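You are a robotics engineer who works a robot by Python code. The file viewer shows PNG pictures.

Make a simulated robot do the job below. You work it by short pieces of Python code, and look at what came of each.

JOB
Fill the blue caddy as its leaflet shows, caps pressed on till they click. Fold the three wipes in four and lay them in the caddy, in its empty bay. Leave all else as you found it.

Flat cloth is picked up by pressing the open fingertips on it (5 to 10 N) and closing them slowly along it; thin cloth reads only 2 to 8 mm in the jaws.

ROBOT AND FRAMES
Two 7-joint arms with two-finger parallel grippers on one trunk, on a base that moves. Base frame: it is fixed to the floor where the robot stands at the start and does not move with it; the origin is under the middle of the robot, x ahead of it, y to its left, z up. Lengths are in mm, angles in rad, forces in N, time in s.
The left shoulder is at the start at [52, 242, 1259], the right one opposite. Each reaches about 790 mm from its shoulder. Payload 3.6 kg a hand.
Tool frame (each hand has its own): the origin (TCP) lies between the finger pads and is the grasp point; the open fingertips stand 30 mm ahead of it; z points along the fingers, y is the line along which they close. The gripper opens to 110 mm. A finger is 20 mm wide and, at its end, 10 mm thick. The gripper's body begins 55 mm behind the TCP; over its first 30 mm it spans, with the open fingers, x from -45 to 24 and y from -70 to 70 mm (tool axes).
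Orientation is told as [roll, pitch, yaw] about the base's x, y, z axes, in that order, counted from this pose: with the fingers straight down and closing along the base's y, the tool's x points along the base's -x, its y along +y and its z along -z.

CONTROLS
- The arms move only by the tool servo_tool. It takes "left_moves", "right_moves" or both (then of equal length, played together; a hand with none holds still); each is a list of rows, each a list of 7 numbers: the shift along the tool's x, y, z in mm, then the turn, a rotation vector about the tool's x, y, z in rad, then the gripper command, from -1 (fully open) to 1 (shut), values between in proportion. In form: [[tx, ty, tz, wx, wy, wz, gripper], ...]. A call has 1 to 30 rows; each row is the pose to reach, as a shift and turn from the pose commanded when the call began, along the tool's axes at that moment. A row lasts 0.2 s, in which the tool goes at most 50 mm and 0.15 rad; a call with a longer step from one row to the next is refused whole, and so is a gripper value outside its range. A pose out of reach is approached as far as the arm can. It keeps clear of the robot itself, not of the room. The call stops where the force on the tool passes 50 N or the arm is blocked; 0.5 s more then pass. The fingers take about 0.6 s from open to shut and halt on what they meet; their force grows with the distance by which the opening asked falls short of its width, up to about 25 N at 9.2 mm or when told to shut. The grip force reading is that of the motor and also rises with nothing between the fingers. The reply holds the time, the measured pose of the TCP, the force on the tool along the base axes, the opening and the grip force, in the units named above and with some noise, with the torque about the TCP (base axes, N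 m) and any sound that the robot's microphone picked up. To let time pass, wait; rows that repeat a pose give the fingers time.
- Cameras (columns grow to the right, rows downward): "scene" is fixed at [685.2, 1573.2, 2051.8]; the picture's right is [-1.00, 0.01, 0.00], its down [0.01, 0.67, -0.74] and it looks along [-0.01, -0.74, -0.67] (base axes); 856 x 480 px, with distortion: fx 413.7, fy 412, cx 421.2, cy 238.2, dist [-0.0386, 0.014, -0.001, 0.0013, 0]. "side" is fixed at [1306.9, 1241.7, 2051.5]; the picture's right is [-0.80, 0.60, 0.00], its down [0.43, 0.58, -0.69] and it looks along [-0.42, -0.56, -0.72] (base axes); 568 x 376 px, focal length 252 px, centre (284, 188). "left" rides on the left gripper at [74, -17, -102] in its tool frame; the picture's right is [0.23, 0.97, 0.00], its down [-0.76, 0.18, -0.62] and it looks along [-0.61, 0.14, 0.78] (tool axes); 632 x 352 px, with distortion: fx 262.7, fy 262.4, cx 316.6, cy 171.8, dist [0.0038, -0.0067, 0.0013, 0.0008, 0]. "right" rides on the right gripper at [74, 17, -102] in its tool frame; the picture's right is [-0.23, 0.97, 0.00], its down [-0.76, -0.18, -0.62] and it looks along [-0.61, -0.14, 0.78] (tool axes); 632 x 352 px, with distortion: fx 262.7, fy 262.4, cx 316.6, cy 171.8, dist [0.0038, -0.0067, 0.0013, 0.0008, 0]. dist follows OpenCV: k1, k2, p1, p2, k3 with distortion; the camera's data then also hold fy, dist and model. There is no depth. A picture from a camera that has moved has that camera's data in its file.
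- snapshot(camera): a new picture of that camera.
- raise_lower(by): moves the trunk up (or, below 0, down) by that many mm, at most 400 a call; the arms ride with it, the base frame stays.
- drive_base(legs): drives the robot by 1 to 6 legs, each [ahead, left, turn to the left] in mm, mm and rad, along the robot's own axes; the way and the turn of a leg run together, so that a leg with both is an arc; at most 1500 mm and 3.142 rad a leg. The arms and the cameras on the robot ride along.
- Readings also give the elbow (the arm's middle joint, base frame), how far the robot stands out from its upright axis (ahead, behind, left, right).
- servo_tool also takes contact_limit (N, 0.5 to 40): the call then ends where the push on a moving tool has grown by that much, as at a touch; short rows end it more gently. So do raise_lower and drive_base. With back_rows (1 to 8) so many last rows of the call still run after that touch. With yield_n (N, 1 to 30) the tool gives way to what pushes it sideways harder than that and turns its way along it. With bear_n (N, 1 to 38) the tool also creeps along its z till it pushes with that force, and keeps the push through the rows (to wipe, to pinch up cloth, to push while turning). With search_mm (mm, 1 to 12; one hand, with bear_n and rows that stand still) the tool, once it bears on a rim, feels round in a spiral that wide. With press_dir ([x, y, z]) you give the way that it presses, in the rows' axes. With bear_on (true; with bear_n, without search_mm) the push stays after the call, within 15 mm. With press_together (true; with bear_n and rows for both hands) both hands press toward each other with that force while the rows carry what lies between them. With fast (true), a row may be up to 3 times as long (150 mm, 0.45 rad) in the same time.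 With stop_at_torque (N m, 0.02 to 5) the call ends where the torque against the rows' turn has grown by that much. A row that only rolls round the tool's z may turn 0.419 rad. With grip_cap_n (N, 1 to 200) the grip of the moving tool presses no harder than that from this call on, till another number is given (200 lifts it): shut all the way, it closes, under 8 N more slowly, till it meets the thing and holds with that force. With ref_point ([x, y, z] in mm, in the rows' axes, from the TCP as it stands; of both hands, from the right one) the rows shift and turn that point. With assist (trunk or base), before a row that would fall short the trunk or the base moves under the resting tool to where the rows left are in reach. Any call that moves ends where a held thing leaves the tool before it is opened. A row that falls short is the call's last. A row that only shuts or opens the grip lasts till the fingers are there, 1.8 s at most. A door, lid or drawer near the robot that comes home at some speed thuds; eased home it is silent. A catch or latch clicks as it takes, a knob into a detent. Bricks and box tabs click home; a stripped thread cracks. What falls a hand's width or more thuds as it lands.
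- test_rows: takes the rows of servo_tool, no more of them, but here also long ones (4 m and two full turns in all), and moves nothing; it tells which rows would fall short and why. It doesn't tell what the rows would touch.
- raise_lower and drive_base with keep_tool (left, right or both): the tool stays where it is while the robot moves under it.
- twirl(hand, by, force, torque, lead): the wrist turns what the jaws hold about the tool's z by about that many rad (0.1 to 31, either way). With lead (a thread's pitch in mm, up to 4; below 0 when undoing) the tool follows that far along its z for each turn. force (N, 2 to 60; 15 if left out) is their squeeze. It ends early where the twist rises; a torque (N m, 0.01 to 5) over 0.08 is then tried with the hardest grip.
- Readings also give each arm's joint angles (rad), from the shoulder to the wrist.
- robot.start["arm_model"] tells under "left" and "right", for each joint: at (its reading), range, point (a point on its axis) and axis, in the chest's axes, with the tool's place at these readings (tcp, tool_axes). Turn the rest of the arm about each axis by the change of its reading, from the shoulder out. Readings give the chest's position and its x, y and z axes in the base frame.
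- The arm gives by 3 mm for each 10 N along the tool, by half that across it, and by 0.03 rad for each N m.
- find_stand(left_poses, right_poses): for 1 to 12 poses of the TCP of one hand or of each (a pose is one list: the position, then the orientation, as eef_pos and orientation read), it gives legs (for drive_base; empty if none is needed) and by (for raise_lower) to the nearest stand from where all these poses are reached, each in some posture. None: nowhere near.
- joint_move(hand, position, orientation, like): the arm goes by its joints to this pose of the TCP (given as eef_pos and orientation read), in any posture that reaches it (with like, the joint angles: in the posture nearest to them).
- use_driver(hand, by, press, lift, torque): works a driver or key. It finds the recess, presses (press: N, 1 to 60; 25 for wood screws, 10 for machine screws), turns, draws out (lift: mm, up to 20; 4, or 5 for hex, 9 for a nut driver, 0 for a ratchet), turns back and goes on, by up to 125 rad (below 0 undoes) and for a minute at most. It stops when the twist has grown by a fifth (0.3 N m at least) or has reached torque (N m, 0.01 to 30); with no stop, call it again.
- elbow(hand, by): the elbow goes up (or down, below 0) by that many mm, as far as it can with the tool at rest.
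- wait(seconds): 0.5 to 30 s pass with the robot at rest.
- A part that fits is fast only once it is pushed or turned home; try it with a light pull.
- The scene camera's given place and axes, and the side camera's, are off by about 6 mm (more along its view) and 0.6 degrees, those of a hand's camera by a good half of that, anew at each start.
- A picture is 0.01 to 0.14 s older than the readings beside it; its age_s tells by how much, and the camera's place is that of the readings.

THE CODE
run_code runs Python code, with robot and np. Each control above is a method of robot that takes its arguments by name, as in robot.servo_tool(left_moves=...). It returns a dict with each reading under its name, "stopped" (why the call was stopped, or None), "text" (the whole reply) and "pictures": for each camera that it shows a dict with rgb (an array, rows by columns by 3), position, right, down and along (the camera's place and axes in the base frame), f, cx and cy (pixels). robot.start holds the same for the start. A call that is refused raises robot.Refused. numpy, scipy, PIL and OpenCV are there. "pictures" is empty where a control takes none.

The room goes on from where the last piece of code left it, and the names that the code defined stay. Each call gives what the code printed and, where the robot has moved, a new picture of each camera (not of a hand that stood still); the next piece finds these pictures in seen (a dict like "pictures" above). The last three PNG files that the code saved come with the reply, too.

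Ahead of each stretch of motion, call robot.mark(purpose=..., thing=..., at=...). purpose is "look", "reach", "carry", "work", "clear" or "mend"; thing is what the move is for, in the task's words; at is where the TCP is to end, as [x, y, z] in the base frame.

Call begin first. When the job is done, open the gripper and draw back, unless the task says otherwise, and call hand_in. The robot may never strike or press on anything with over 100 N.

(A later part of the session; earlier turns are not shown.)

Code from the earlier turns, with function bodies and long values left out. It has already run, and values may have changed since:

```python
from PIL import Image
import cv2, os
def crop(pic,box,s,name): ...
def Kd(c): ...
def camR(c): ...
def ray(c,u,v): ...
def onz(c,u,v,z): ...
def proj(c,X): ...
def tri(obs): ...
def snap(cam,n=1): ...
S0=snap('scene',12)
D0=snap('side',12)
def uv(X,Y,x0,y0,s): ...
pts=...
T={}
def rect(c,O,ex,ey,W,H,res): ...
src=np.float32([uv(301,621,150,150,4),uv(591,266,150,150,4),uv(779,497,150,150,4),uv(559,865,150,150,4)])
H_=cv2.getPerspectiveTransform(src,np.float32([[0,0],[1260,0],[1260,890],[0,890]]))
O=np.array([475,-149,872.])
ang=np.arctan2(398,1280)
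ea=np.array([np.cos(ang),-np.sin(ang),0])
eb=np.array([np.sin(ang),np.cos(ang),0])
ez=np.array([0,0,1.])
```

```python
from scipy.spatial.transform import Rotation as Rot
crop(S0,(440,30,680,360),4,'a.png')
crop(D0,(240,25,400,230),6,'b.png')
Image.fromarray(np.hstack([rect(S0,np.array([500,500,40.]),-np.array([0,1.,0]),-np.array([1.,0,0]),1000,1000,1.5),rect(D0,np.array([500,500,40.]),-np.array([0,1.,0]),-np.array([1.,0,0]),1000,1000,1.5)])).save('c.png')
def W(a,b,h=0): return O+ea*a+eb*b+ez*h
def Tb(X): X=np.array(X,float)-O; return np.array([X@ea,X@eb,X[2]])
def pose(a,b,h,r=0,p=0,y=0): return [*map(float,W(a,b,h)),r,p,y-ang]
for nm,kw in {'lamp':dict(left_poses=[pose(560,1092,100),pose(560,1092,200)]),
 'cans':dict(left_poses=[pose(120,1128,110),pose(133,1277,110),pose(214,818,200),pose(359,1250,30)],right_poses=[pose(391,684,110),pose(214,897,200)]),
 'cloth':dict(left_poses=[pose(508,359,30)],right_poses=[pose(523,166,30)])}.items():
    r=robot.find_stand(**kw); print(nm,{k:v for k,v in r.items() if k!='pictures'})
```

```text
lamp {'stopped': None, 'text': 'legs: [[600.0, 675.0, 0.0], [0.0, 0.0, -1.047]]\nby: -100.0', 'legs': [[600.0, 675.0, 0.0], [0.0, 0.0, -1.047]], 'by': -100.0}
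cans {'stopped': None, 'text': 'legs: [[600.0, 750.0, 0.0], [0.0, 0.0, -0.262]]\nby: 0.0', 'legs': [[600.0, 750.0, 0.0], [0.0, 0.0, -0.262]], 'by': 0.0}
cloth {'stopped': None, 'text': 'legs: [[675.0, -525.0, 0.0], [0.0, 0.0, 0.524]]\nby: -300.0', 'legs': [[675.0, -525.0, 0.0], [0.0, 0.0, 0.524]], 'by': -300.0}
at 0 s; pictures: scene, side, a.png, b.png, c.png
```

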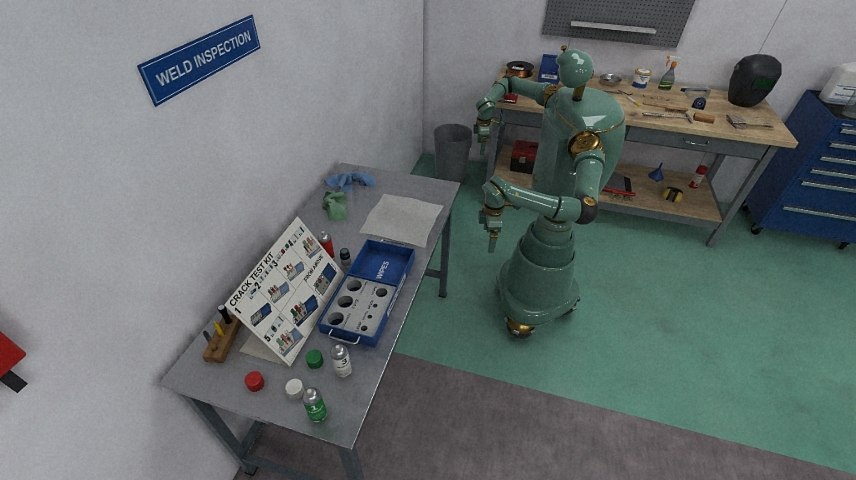

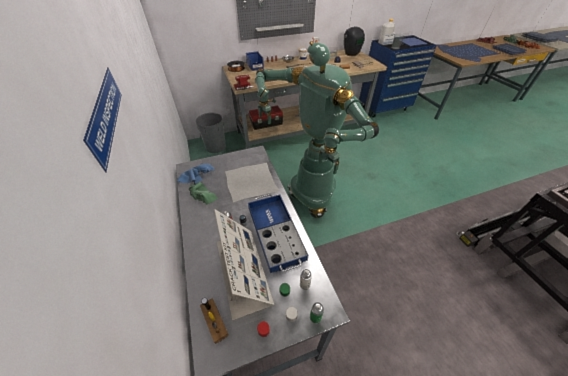

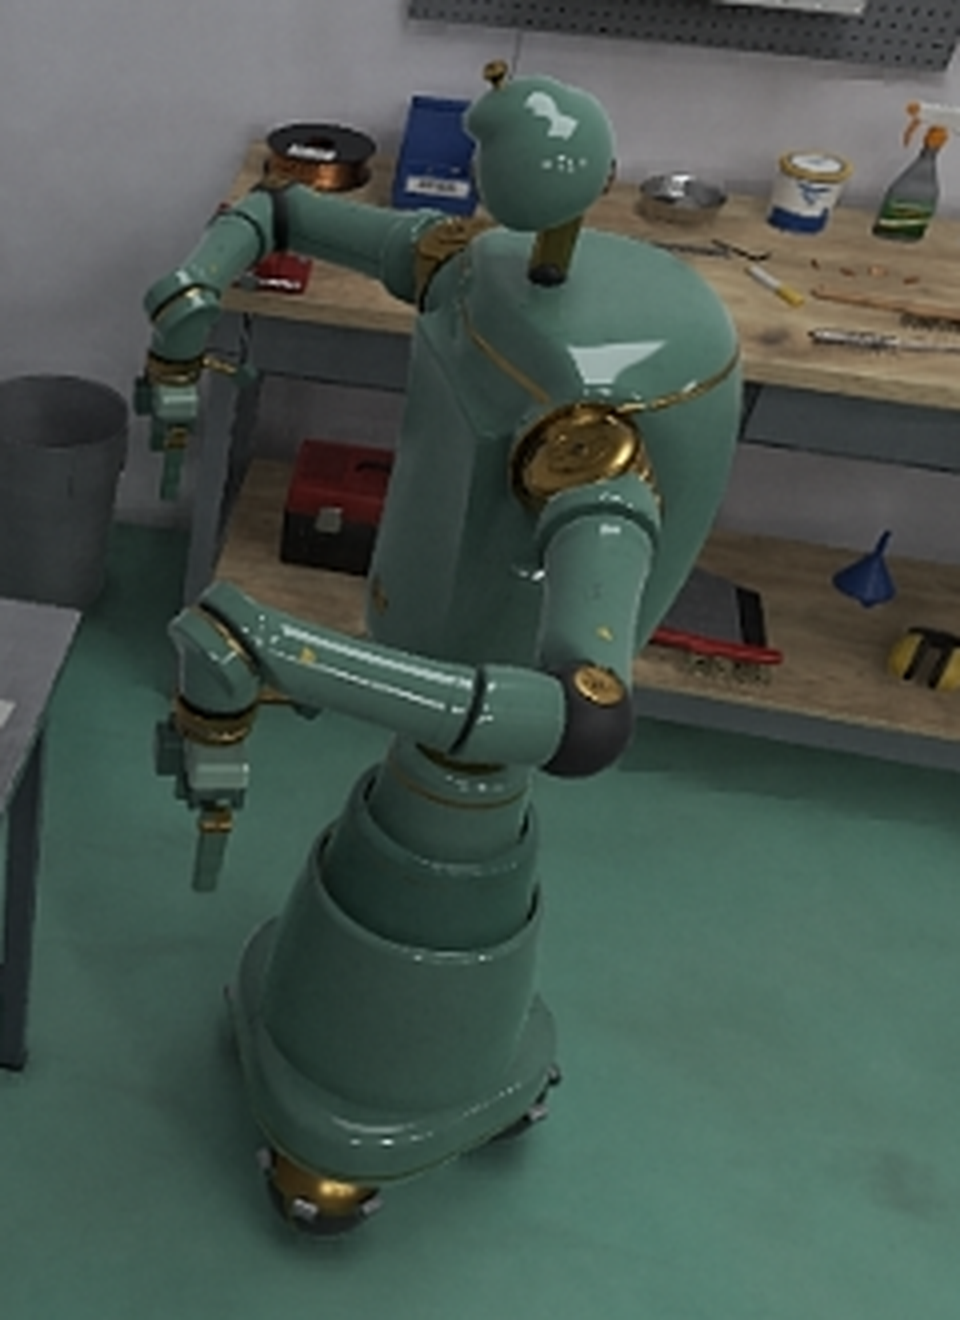

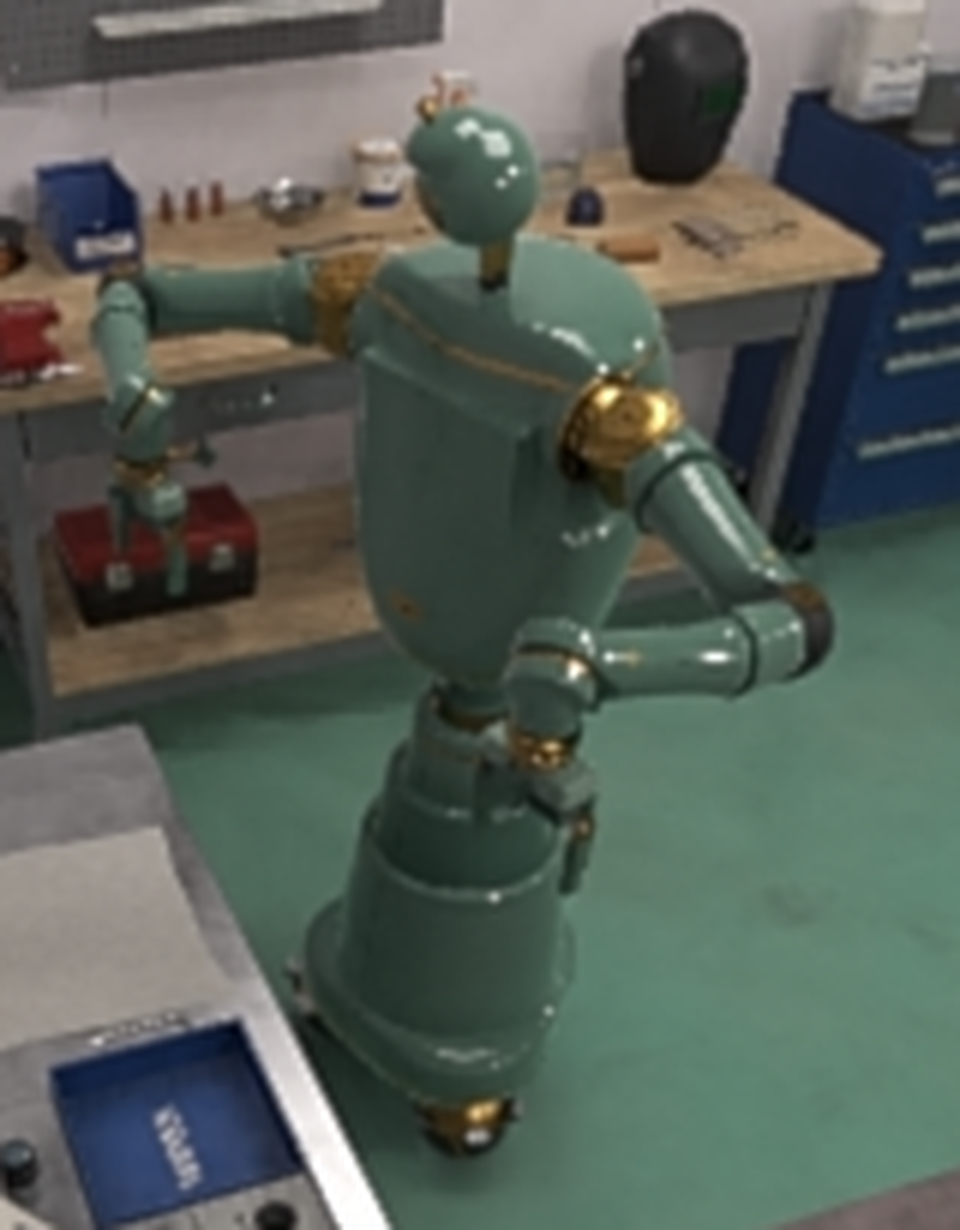

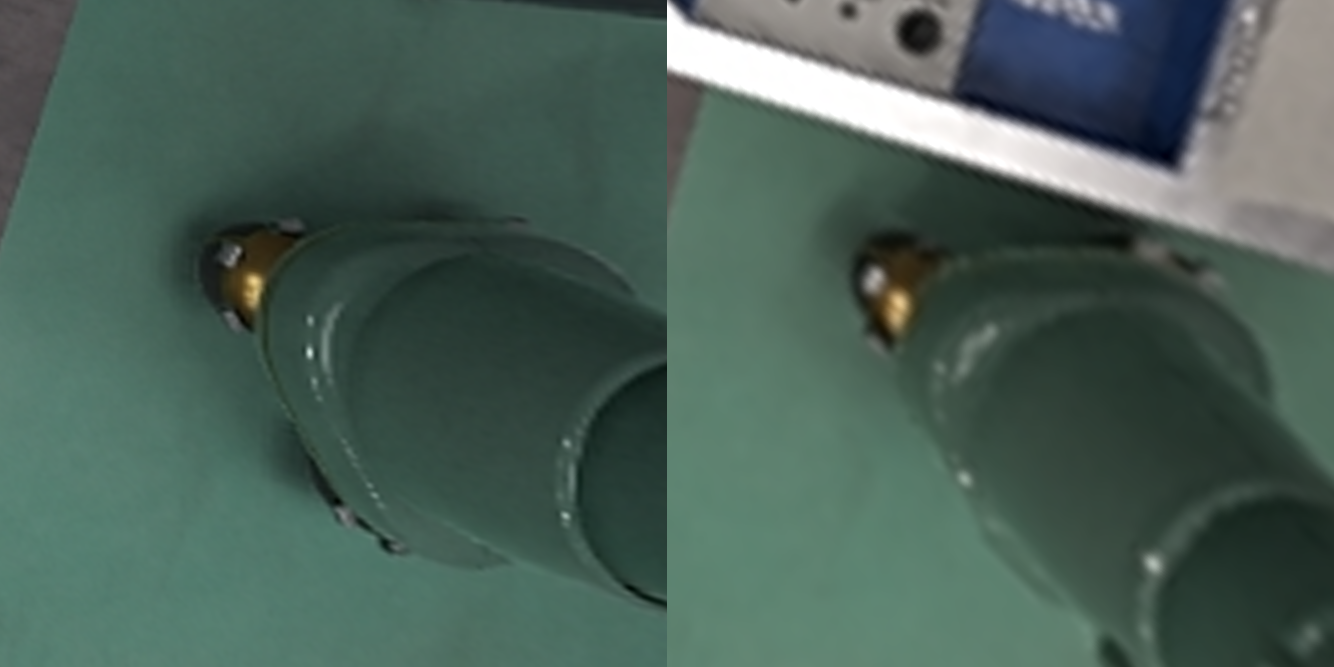

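```python
from scipy.optimize import least_squares
AM=robot.start['arm_model']
R0=np.diag([-1.,1,-1])
def ori2R(o): return Rot.from_euler('xyz',o).as_matrix()@R0
def R2ori(R): return Rot.from_matrix(R@R0.T).as_euler('xyz')
def rod(ax,t):
    K=np.array([[0,-ax[2],ax[1]],[ax[2],0,-ax[0]],[-ax[1],ax[0],0]]);return np.eye(3)+np.sin(t)*K+(1-np.cos(t))*K@K
def fk(hand,q):
    m=AM[hand];R=np.eye(3);t=np.zeros(3);ps=[]
    for i in range(7):
        ax=np.array(m['axis'][i]);ax=ax/np.linalg.norm(ax);p=np.array(m['point'][i])
        ps.append(R@p+t)
        Ri=rod(ax,q[i]-m['at'][i]); t=t+R@(p-Ri@p); R=R@Ri
    return R@np.array(m['tcp'])+t,R@np.array(m['tool_axes']).T,np.array(ps)
st=robot.start
Cp=np.array(st['chest position']);CR=np.array(st['chest axes']).T
for h in('left','right'):
    p,R,ps=fk(h,st[h+'_joint angles']);print(CR@p+Cp,R2ori(CR@R),(CR@ps.T).T[[1,3,5]]+Cp)
    for q4 in (0.035,0.3,0.6,1,2.513):
        q=list(st[h+'_joint angles']);q[3]=q4;ps=fk(h,q)[2];print(q4,np.linalg.norm(ps[5]-ps[1]).round(),end='; ')
    print()
# silhouettes: side elevation (plane y=0) from the scene camera, with grid
im=rect(S0,np.array([500,0,1600.]),np.array([-1.,0,0]),np.array([0,0,-1.]),1000,1600,1.5).copy()
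for x in range(-400,500,100): cv2.line(im,(int((500-x)/1.5),0),(int((500-x)/1.5),im.shape[0]),(255,255,0) if x==0 else (255,255,255),1)
for z in range(0,1600,100): cv2.line(im,(0,int((1600-z)/1.5)),(30,int((1600-z)/1.5)),(255,255,0),1); cv2.putText(im,str(z),(32,int((1600-z)/1.5)+4),0,.4,(255,255,0))
Image.fromarray(im).save('a.png')
for nm,a,b in [('torso mark',(378,600),(405,606)),('waist',(460,765),(468,718)),('chest corner',(485,437),(520,432)),('chest corner r',(420,315),(362,350))]:
    print(nm,tri([(S0,*uv(*a,440,30,4)),(D0,*uv(*b,240,25,6))]))
```

```text
[ 432.4362288   498.89628916 1089.88287444] [-1.66041045e-05 -4.26461774e-03  2.75111388e-03] [[  52.03992061  241.70002    1259.12783995]
 [ 150.26459744  537.13067671 1223.50605553]
 [ 431.59453313  498.88111652 1279.92070345]]
0.035 601.0; 0.3 602.0; 0.6 590.0; 1 555.0; 2.513 242.0; 
[ 366.06638218 -262.94780527 1020.49022464] [-0.00089364 -0.00286717 -0.00777242] [[  52.03991905 -241.69998    1259.17618009]
 [ 212.61917846 -508.25466628 1222.49778131]
 [ 365.52202724 -262.82753628 1210.50123447]]
0.035 601.0; 0.3 602.0; 0.6 590.0; 1 555.0; 2.513 242.0; 
torso mark (array([149.64587272, -10.56991248, 987.11929966]), [1.7258484571363024, 1.7258484571360675])
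waist (array([ -5.01971079, -25.24172107, 731.41058312]), [1.3716293806060418, 1.3716293806056254])
chest corner (array([ 126.39744031,  129.04058079, 1269.65978016]), [2.297892323815424, 2.297892323815393])
chest corner r (array([ 124.47190833, -148.44606165, 1266.55566447]), [4.799393362094524, 4.799393362094402])
at 0 s; pictures: a.png
```

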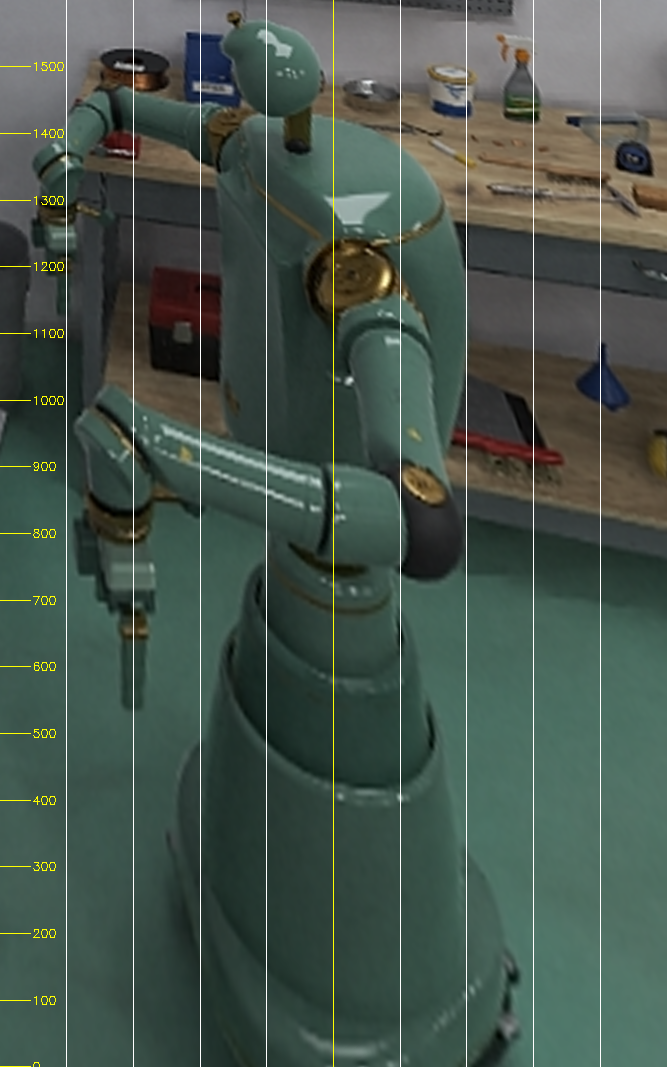

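```python
LAST=dict(robot.start)
def upd(r,show=True):
    for k,v in r.items():
        if k not in('pictures',): LAST[k]=v
    if show: brief(r)
    return r
def brief(r):
    s=f"t={r.get('clock')} stopped={r.get('stopped')}"
    for h in('left','right'):
        if h+'_eef_pos' in r:
            o=np.array(r[h+'_orientation'],float).copy();o[2]=(o[2]+ang+np.pi)%(2*np.pi)-np.pi
            F=np.array(r[h+'_wrist_force']);
            s+=f"\n {h}: T{Tb(r[h+'_eef_pos']).round(1)} o{o.round(3)} F{np.array([F@ea,F@eb,F[2]]).round(1)} w={r[h+'_grip_width']} g={r[h+'_finger_force']} el{Tb(r[h+'_elbow']).round(0)} q{np.round(r[h+'_joint angles'],2)}"
    print(s)
    known=('clock','left_','right_','trunk travel','robot x','stands out','chest ')
    for l in r['text'].split('\n'):
        if not l.startswith(known): print('  |',l)
def base_T():
    x,y,th=LAST['robot x, y, heading'];t=Tb([x,y,0]);return np.array([t[0],t[1],th+ang])
def leg(c0,c1):
    d=np.array(c1[:2])-np.array(c0[:2]);th=c1[2]-c0[2]
    a=-(c0[2]+th/2);k=1 if abs(th)<1e-6 else (th/2)/np.sin(th/2)
    v=np.array([[np.cos(a),-np.sin(a)],[np.sin(a),np.cos(a)]])@d*k
    return [float(v[0]),float(v[1]),float(th)]
L=leg(base_T(),(-228,940,0));print(base_T(),L)
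robot.mark(purpose='reach',thing='the cans for the blue caddy',at=[float(x) for x in W(205,1439,217)])
r=upd(robot.drive_base(legs=[L]));print(base_T());print(r['text'])
```

```text
[-4.97533223e+02  1.33492566e+00  2.96460748e-01] [406.69491718566314, 891.8271130381103, -0.2964607482874441]
t=5.0 stopped=None
 left: T[ 203.8 1453.8  216.9] o[-0.001 -0.003  0.011] F[-0.1  0.5 -0.4] w=110.0 g=0.1 el[ -78. 1489.  351.] q[ 1.13  1.31 -0.84  1.6   2.23 -2.22  1.03]
 right: T[143.9 691.2 148.6] o[-0.002 -0.002  0.001] F[ 0.4  0.1 -0.1] w=110.0 g=0.1 el[ -8. 444. 351.] q[ 1.42  1.11 -1.47  2.22 -2.33  1.88 -2.62]
[-2.25946500e+02  9.52989207e+02  7.46074829e-03]
clock: 5.0
left_eef_pos: [1101.3, 1178.7, 1088.9]
left_orientation: [-0.001, -0.003, -0.29]
left_wrist_force: [0.1, 0.5, -0.4]
left_torque: [-0.05, 0.02, 0.0]
left_grip_width: 110.0
left_finger_force: 0.1
left_joint angles: [1.126, 1.306, -0.845, 1.604, 2.232, -2.224, 1.03]
left_elbow: [842.2, 1296.1, 1222.9]
right_eef_pos: [817.6, 468.3, 1020.6]
right_orientation: [-0.002, -0.002, -0.3]
right_wrist_force: [0.4, 0.0, -0.1]
right_torque: [0.01, 0.05, -0.01]
right_grip_width: 110.0
right_finger_force: 0.1
right_joint angles: [1.417, 1.108, -1.468, 2.225, -2.327, 1.876, -2.62]
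right_elbow: [599.1, 277.0, 1223.0]
trunk travel left (down, up): [-374.0, 389.0]
robot x, y, heading: [542.2, 828.1, -0.294]
stands out: [490.0, 290.0, 600.0, 570.0]
chest position: [573.8, 817.0, 1260.7]
chest axes: [[0.9534, -0.288, -0.0896], [0.2891, 0.9573, -0.0011], [0.0861, -0.0249, 0.996]]
at 5 s; pictures: scene, right, left, side
```

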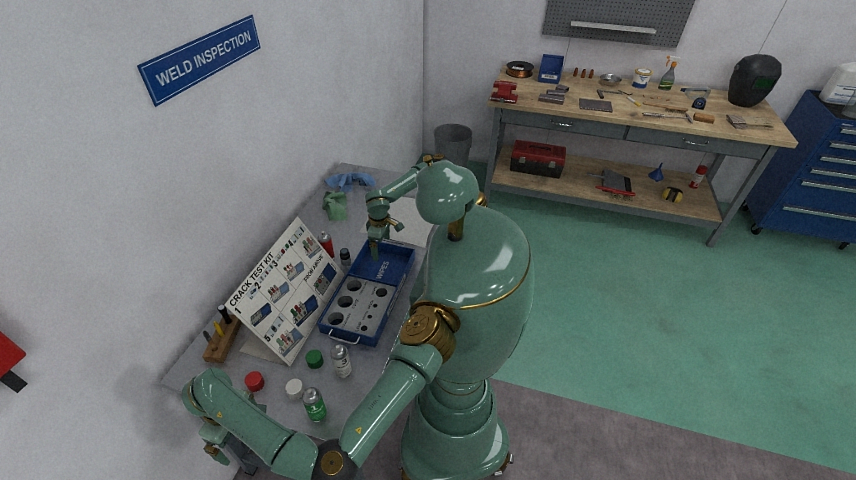

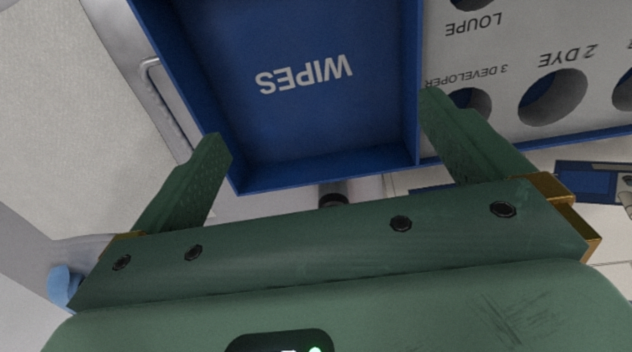

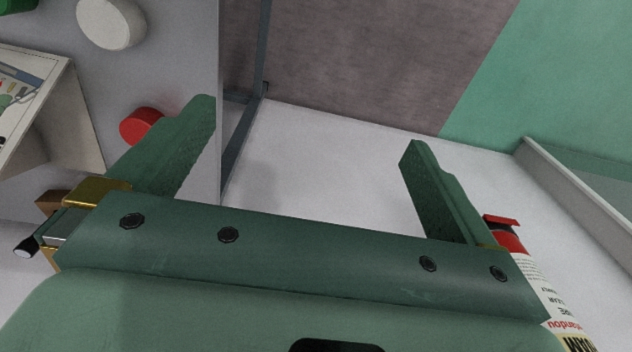

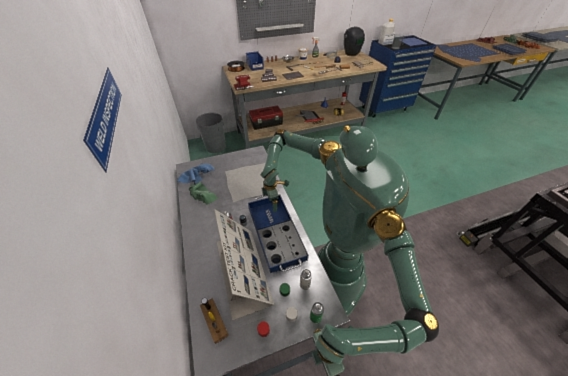

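```python
from scipy.spatial.transform import Slerp
GR={'left':-1.,'right':-1.}
def gw(w): return float(np.clip(1-2*w/110.,-1,1))
def TR(yaw=0,tilt=0,roll=0):  # degrees, table frame; tilt>0: fingers lean forward
    return ori2R([np.radians(roll),-np.radians(tilt),np.radians(yaw)-ang])
def cur(h): return np.array(LAST[h+'_eef_pos'],float),ori2R(LAST[h+'_orientation'])
def dense(h,wps,blend=60,start=None):
    p0,Rr=cur(h) if start is None else start
    Ps=[p0];Rs=[Rr];Gs=[GR[h]]
    for w in wps:
        Ps.append(W(*w[0]) if w[0] is not None else Ps[-1]);Rs.append(w[1] if len(w)>1 and w[1] is not None else Rs[-1]);Gs.append(gw(w[2]) if len(w)>2 and w[2] is not None else Gs[-1])
    Ps=np.array(Ps);n=len(Ps)-1
    sl=Slerp(np.arange(n+1),Rot.from_matrix(Rs))
    u=np.linspace(0,n,n*100+1)
    X=np.stack([np.interp(u,np.arange(n+1),Ps[:,k]) for k in range(3)],1)
    Ls=np.linalg.norm(np.diff(Ps,axis=0),axis=1)
    for i in range(1,n):
        b=blend[i-1] if isinstance(blend,(list,tuple)) else blend
        if b<=0 or min(Ls[i-1],Ls[i])<1: continue
        f0=min(.5,b/Ls[i-1]);f1=min(.5,b/Ls[i])
        A=Ps[i]+(Ps[i-1]-Ps[i])*f0;B=Ps[i]+(Ps[i+1]-Ps[i])*f1
        m=(u>=i-f0)&(u<=i+f1);t=np.where(u[m]<i,(u[m]-(i-f0))/f0/2,.5+(u[m]-i)/f1/2)[:,None]
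        X[m]=(1-t)**2*A+2*t*(1-t)*Ps[i]+t**2*B
    return u,X,sl,np.array(Gs)
def plan(paths,v=42,wv=0.13,blend=60,ease=True,endslow=1.0):
    D={h:dense(h,w,blend) for h,w in paths.items()}
    cost=None
    for h,(u,X,sl,Gs) in D.items():
        Rr=sl(u);c=np.maximum(np.linalg.norm(np.diff(X,axis=0),axis=1)/v,(Rr[1:]*Rr[:-1].inv()).magnitude()/wv)
        cost=c if cost is None else np.maximum(cost,c)
    s=np.r_[0,np.cumsum(cost+1e-9)];S=s[-1]
    if ease:
        n=int(np.ceil(S+0.5+endslow*0.9));k=np.arange(n)
        wgt=np.minimum(1,np.minimum((k+1)/2.,(n-k)/(1+endslow*1.8)))
        while S/wgt.sum()>1.0: n+=1;k=np.arange(n);wgt=np.minimum(1,np.minimum((k+1)/2.,(n-k)/(1+endslow*1.8)))
    else:
        n=max(1,int(np.ceil(S)));wgt=np.ones(n)
    ss=np.cumsum(wgt)/wgt.sum()*S;out={}
    for h,(u,X,sl,Gs) in D.items():
        uu=np.clip(np.interp(ss,s,u),0,u[-1])
        out[h]=[(np.array([np.interp(x,u,X[:,k]) for k in range(3)]),sl(x).as_matrix(),float(np.interp(x,np.arange(len(Gs)),Gs))) for x in uu]
    return out
def torows(h,seq,ref=None):
    p0,Rr=cur(h) if ref is None else ref
    return [[*map(float,Rr.T@(p-p0)),*map(float,Rot.from_matrix(Rr.T@R).as_rotvec()),float(g)] for p,R,g in seq]
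def test(paths,**k):
    pl=plan(paths,**k);n=len(next(iter(pl.values())));idx=np.unique(np.linspace(0,n-1,min(n,30)).round().astype(int))
    r=robot.test_rows(**{h+'_moves':torows(h,[s[i] for i in idx]) for h,s in pl.items()});print(n,'rows:',r['text']);return r
PICS=[]
def run(pl,show=True,**kw):
    n=len(next(iter(pl.values())))
    for i in range(0,n,30):
        r=robot.servo_tool(**{h+'_moves':torows(h,s[i:i+30]) for h,s in pl.items()},**kw)
        for h,s in pl.items(): GR[h]=s[min(n,i+30)-1][2]
        upd(r,False)
        if r['stopped']: break
    if show: brief(r)
    return r
def go(h,wps,v=42,wv=0.13,blend=60,ease=True,endslow=1.0,hold=0,show=True,**kw):
    pl=plan({h:wps},v,wv,blend,ease,endslow)
    pl[h]+= [pl[h][-1]]*hold
    return run(pl,show,**kw)
def go2(wl,wr,v=42,wv=0.13,blend=60,ease=True,endslow=1.0,hold=0,show=True,**kw):
    pl=plan({'left':wl,'right':wr},v,wv,blend,ease,endslow)
    for h in pl: pl[h]+=[pl[h][-1]]*hold
    return run(pl,show,**kw)
def grip(h,w,n=1,**kw):
    GR[h]=gw(w);return upd(robot.servo_tool(**{h+'_moves':[[0,0,0,0,0,0,GR[h]]]*n},**kw))
def mark(p,t,at): robot.mark(purpose=p,thing=t,at=[float(x) for x in W(*at)])
def show(c,name,s=2,flip=True):
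    im=Image.fromarray(c['rgb'])
    if flip: im=im.rotate(180)
    im.resize((im.width*s,im.height*s),Image.LANCZOS).save(name)
L1=snap('left',4);R1=snap('right',4);S1=snap('scene',6);D1=snap('side',6)
wp=[((170,1130,265),TR(-30,45),90)]
test({'left':wp})
```

```text
10 rows: left hand would fall short: row 9, 10 (row 9: joint 4 at its end (1 is at the shoulder); short by 19.0 mm and 0.052 rad; the last pose is in reach with the trunk moved by 50.0 mm; with assist the robot looks for a place from which the rows are in reach)
at 5 s; pictures: scene, side
```

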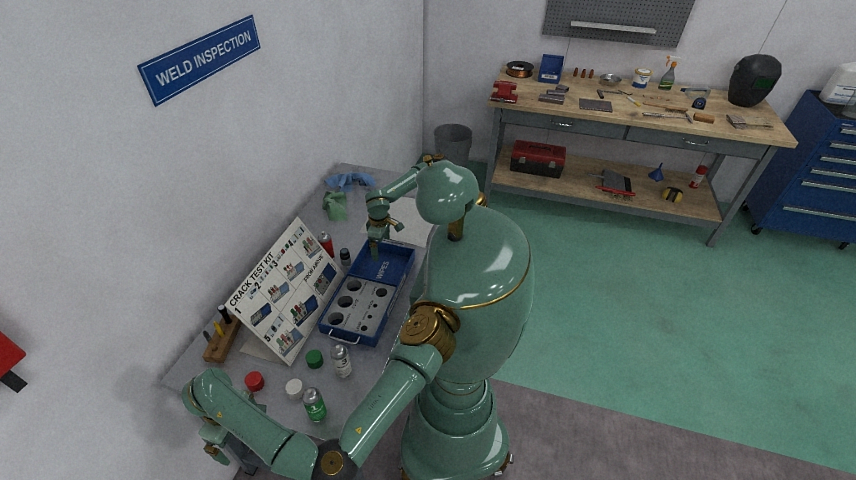

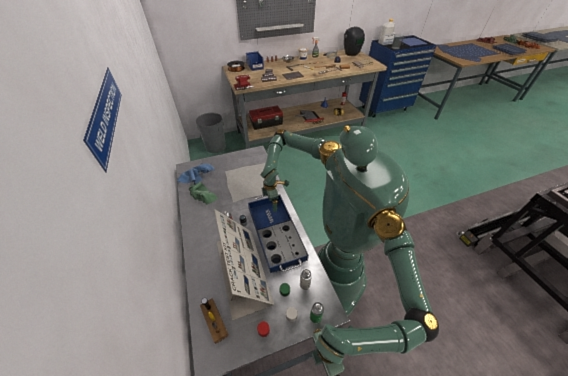

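```python
CAMT={'left':(np.array([74,-17,-102.]),None),'right':(np.array([74,17,-102.]),None)}
for h in('left','right'):
    c=robot.start['pictures'][h];p=np.array(robot.start[h+'_eef_pos']);Rr=ori2R(robot.start[h+'_orientation'])
    CAMT[h]=(Rr.T@(c['position']-p),Rr.T@camR(c));print(CAMT[h])
def vcam(h,pT,Rr):
    c=dict(robot.start['pictures'][h]);t,Rc=CAMT[h];M=Rr@Rc
    c.update(position=W(*pT)+Rr@t,right=M[:,0],down=M[:,1],along=M[:,2]);return c
LE=[(437,1166,258),(437,748,258),(287,748,3),(287,1166,3)]
def drawv(h,cands,polys,name='a.png'):
    ims=[]
    for pT,Rr in cands:
        c=vcam(h,pT,Rr);im=robot.start['pictures'][h]['rgb'].copy()
        for po in polys:
            p=proj(c,[W(*x) for x in po]);cv2.polylines(im,[p.round().astype(np.int32)],True,(255,255,0),2)
        ims.append(im)
    if len(ims)%2: ims.append(ims[0]*0)
    Image.fromarray(np.vstack([np.hstack(ims[i:i+2]) for i in range(0,len(ims),2)])).save(name)
cands=[((225,1090,250),TR(-40,38)),((225,1050,250),TR(-25,38)),((210,1030,270),TR(-20,36)),((215,1100,290),TR(-30,32))]
drawv('left',cands,[LE])
for pT,Rr in cands: test({'left':[(pT,Rr,90)]})
```

```text
(array([  74.86366122,  -16.8994632 , -101.62504796]), array([[ 0.22711424, -0.76149411, -0.60712039],
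       [ 0.97381621,  0.17896295,  0.13986327],
       [ 0.00221867, -0.62291832,  0.78222488]]))
(array([  74.51982198,   17.07423526, -101.58359426]), array([[-2.28185542e-01, -7.61705768e-01, -6.06460605e-01],
       [ 9.73723736e-01, -1.78227578e-01, -1.42483285e-01],
       [ 3.08929737e-04, -6.23022627e-01,  7.82201015e-01]]))
11 rows: every row is in reach
12 rows: every row is in reach
12 rows: every row is in reach
11 rows: every row is in reach
at 5 s; pictures: scene, side, a.png
```

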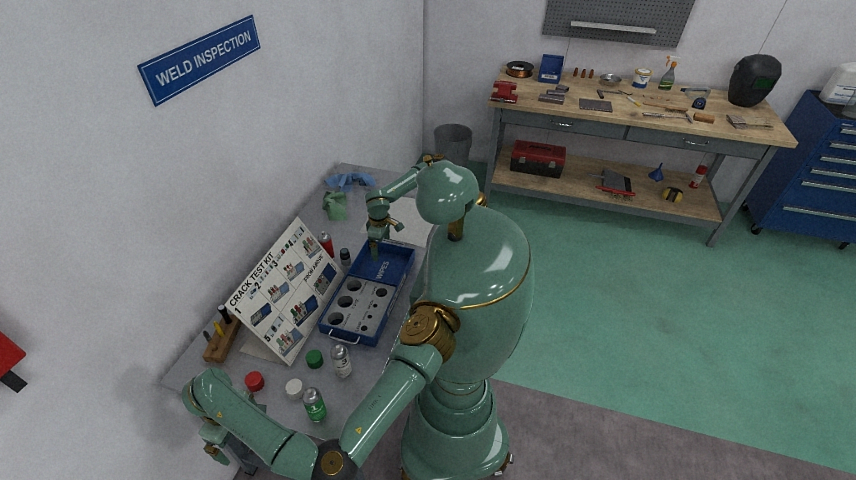

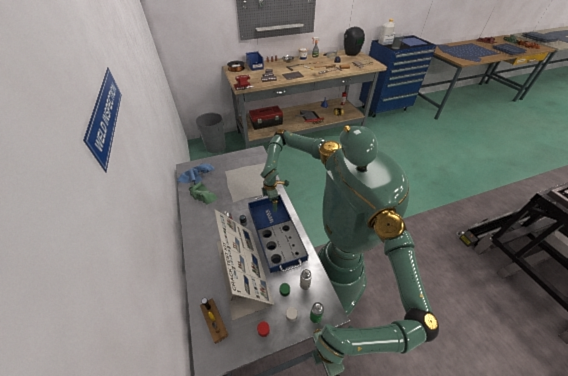

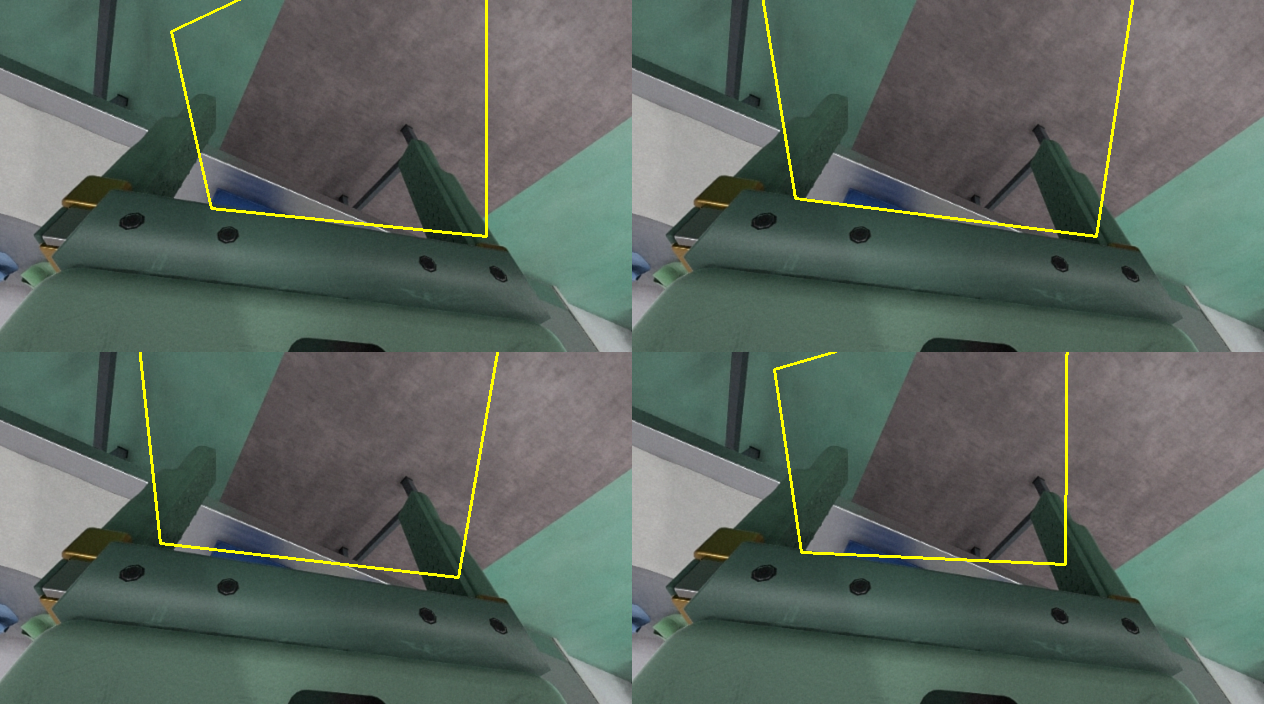

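```python
mark('look','the leaflet',(200,1085,262))
r=go('left',[((200,1085,262),TR(-35,30),110)])
L2=snap('left',8);show(L2,'a.png',2)
Image.fromarray(rect(L2,W(437,1166,258),-eb,(W(287,1166,3)-W(437,1166,258))/296,420,297,0.3)).save('b.png')
```

```text
t=7.8 stopped=None
 left: T[ 200.  1083.8  262.3] o[ 0.002 -0.522 -0.61 ] F[0.5 0.7 0.3] w=110.0 g=0.1 el[  53. 1388.  300.] q[ 1.23  0.74 -0.92  2.28  1.84 -2.02  1.38]
 right: T[143.6 690.  148.4] o[-0.002 -0.002  0.001] F[ 0.2  0.2 -0.1] w=110.0 g=0.2 el[ -8. 444. 350.] q[ 1.42  1.11 -1.47  2.22 -2.33  1.87 -2.62]
  | left joints allow a turn about the tool's z of: [4.712, -1.571]
at 8 s; pictures: scene, left, side, a.png, b.png
```

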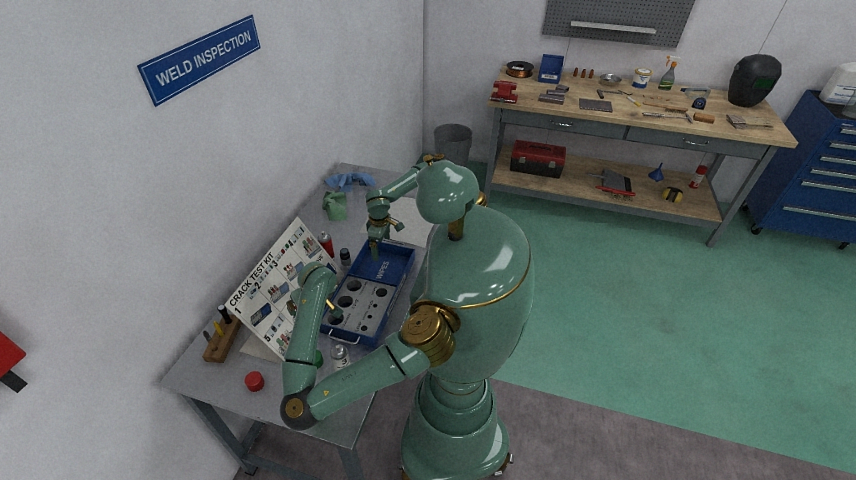

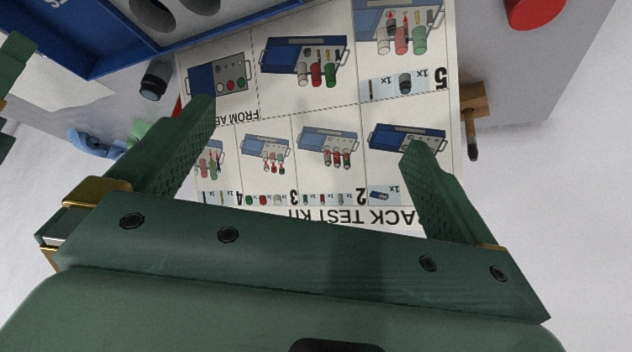

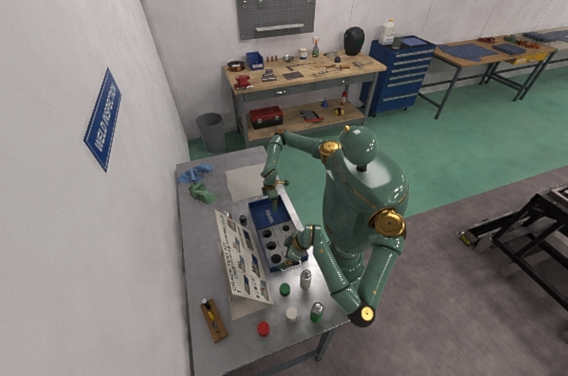

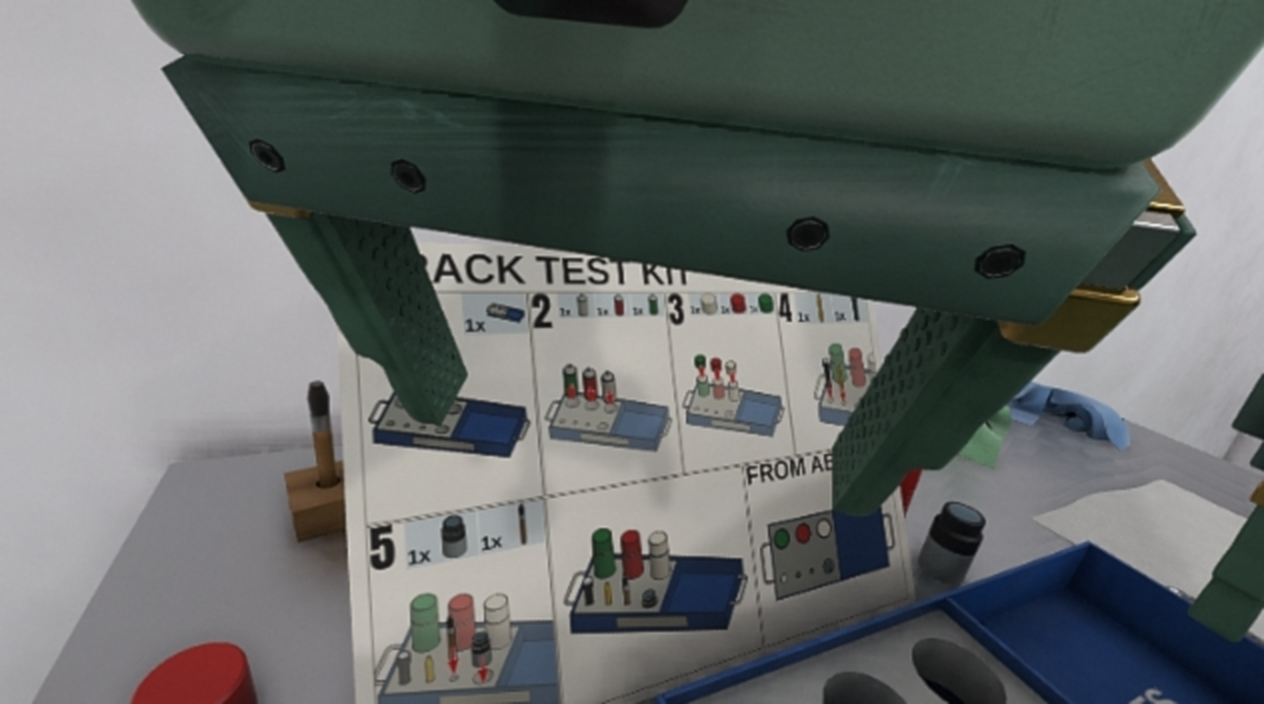

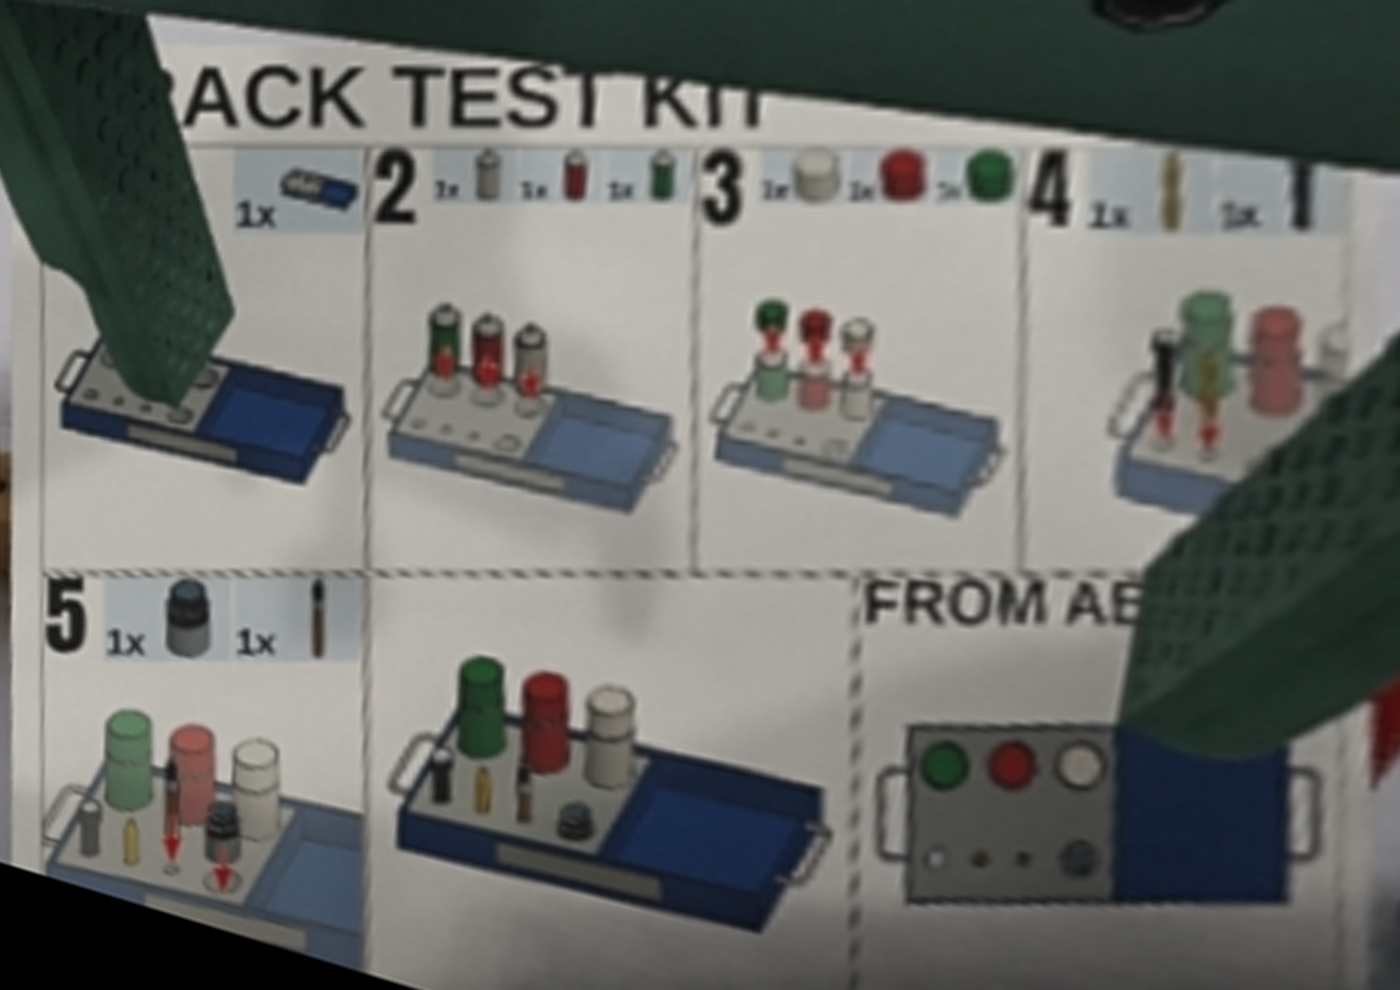

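```python
mark('reach','the white developer can',(122,1128,200))
r=go('left',[((122,1128,200),TR(-45,0),84)])
L3=snap('left',6);show(L3,'a.png',2,False);show(R1,'b.png',2,False);show(L2,'c.png',2,False)
```

```text
t=9.5 stopped=None
 left: T[ 122.6 1127.9  199.7] o[-0.001 -0.003 -0.786] F[ 0.3  0.3 -0.1] w=83.0 g=0.2 el[  50. 1402.  327.] q[ 1.36  0.81 -1.22  2.28  2.3  -2.25  1.44]
 right: T[143.7 689.8 148.2] o[-0.002 -0.002  0.001] F[ 0.   0.  -0.3] w=110.0 g=0.1 el[ -8. 444. 351.] q[ 1.42  1.11 -1.47  2.22 -2.33  1.87 -2.62]
  | left joints allow a turn about the tool's z of: [4.887, -1.745]
at 10 s; pictures: scene, left, side, a.png, b.png, c.png
```

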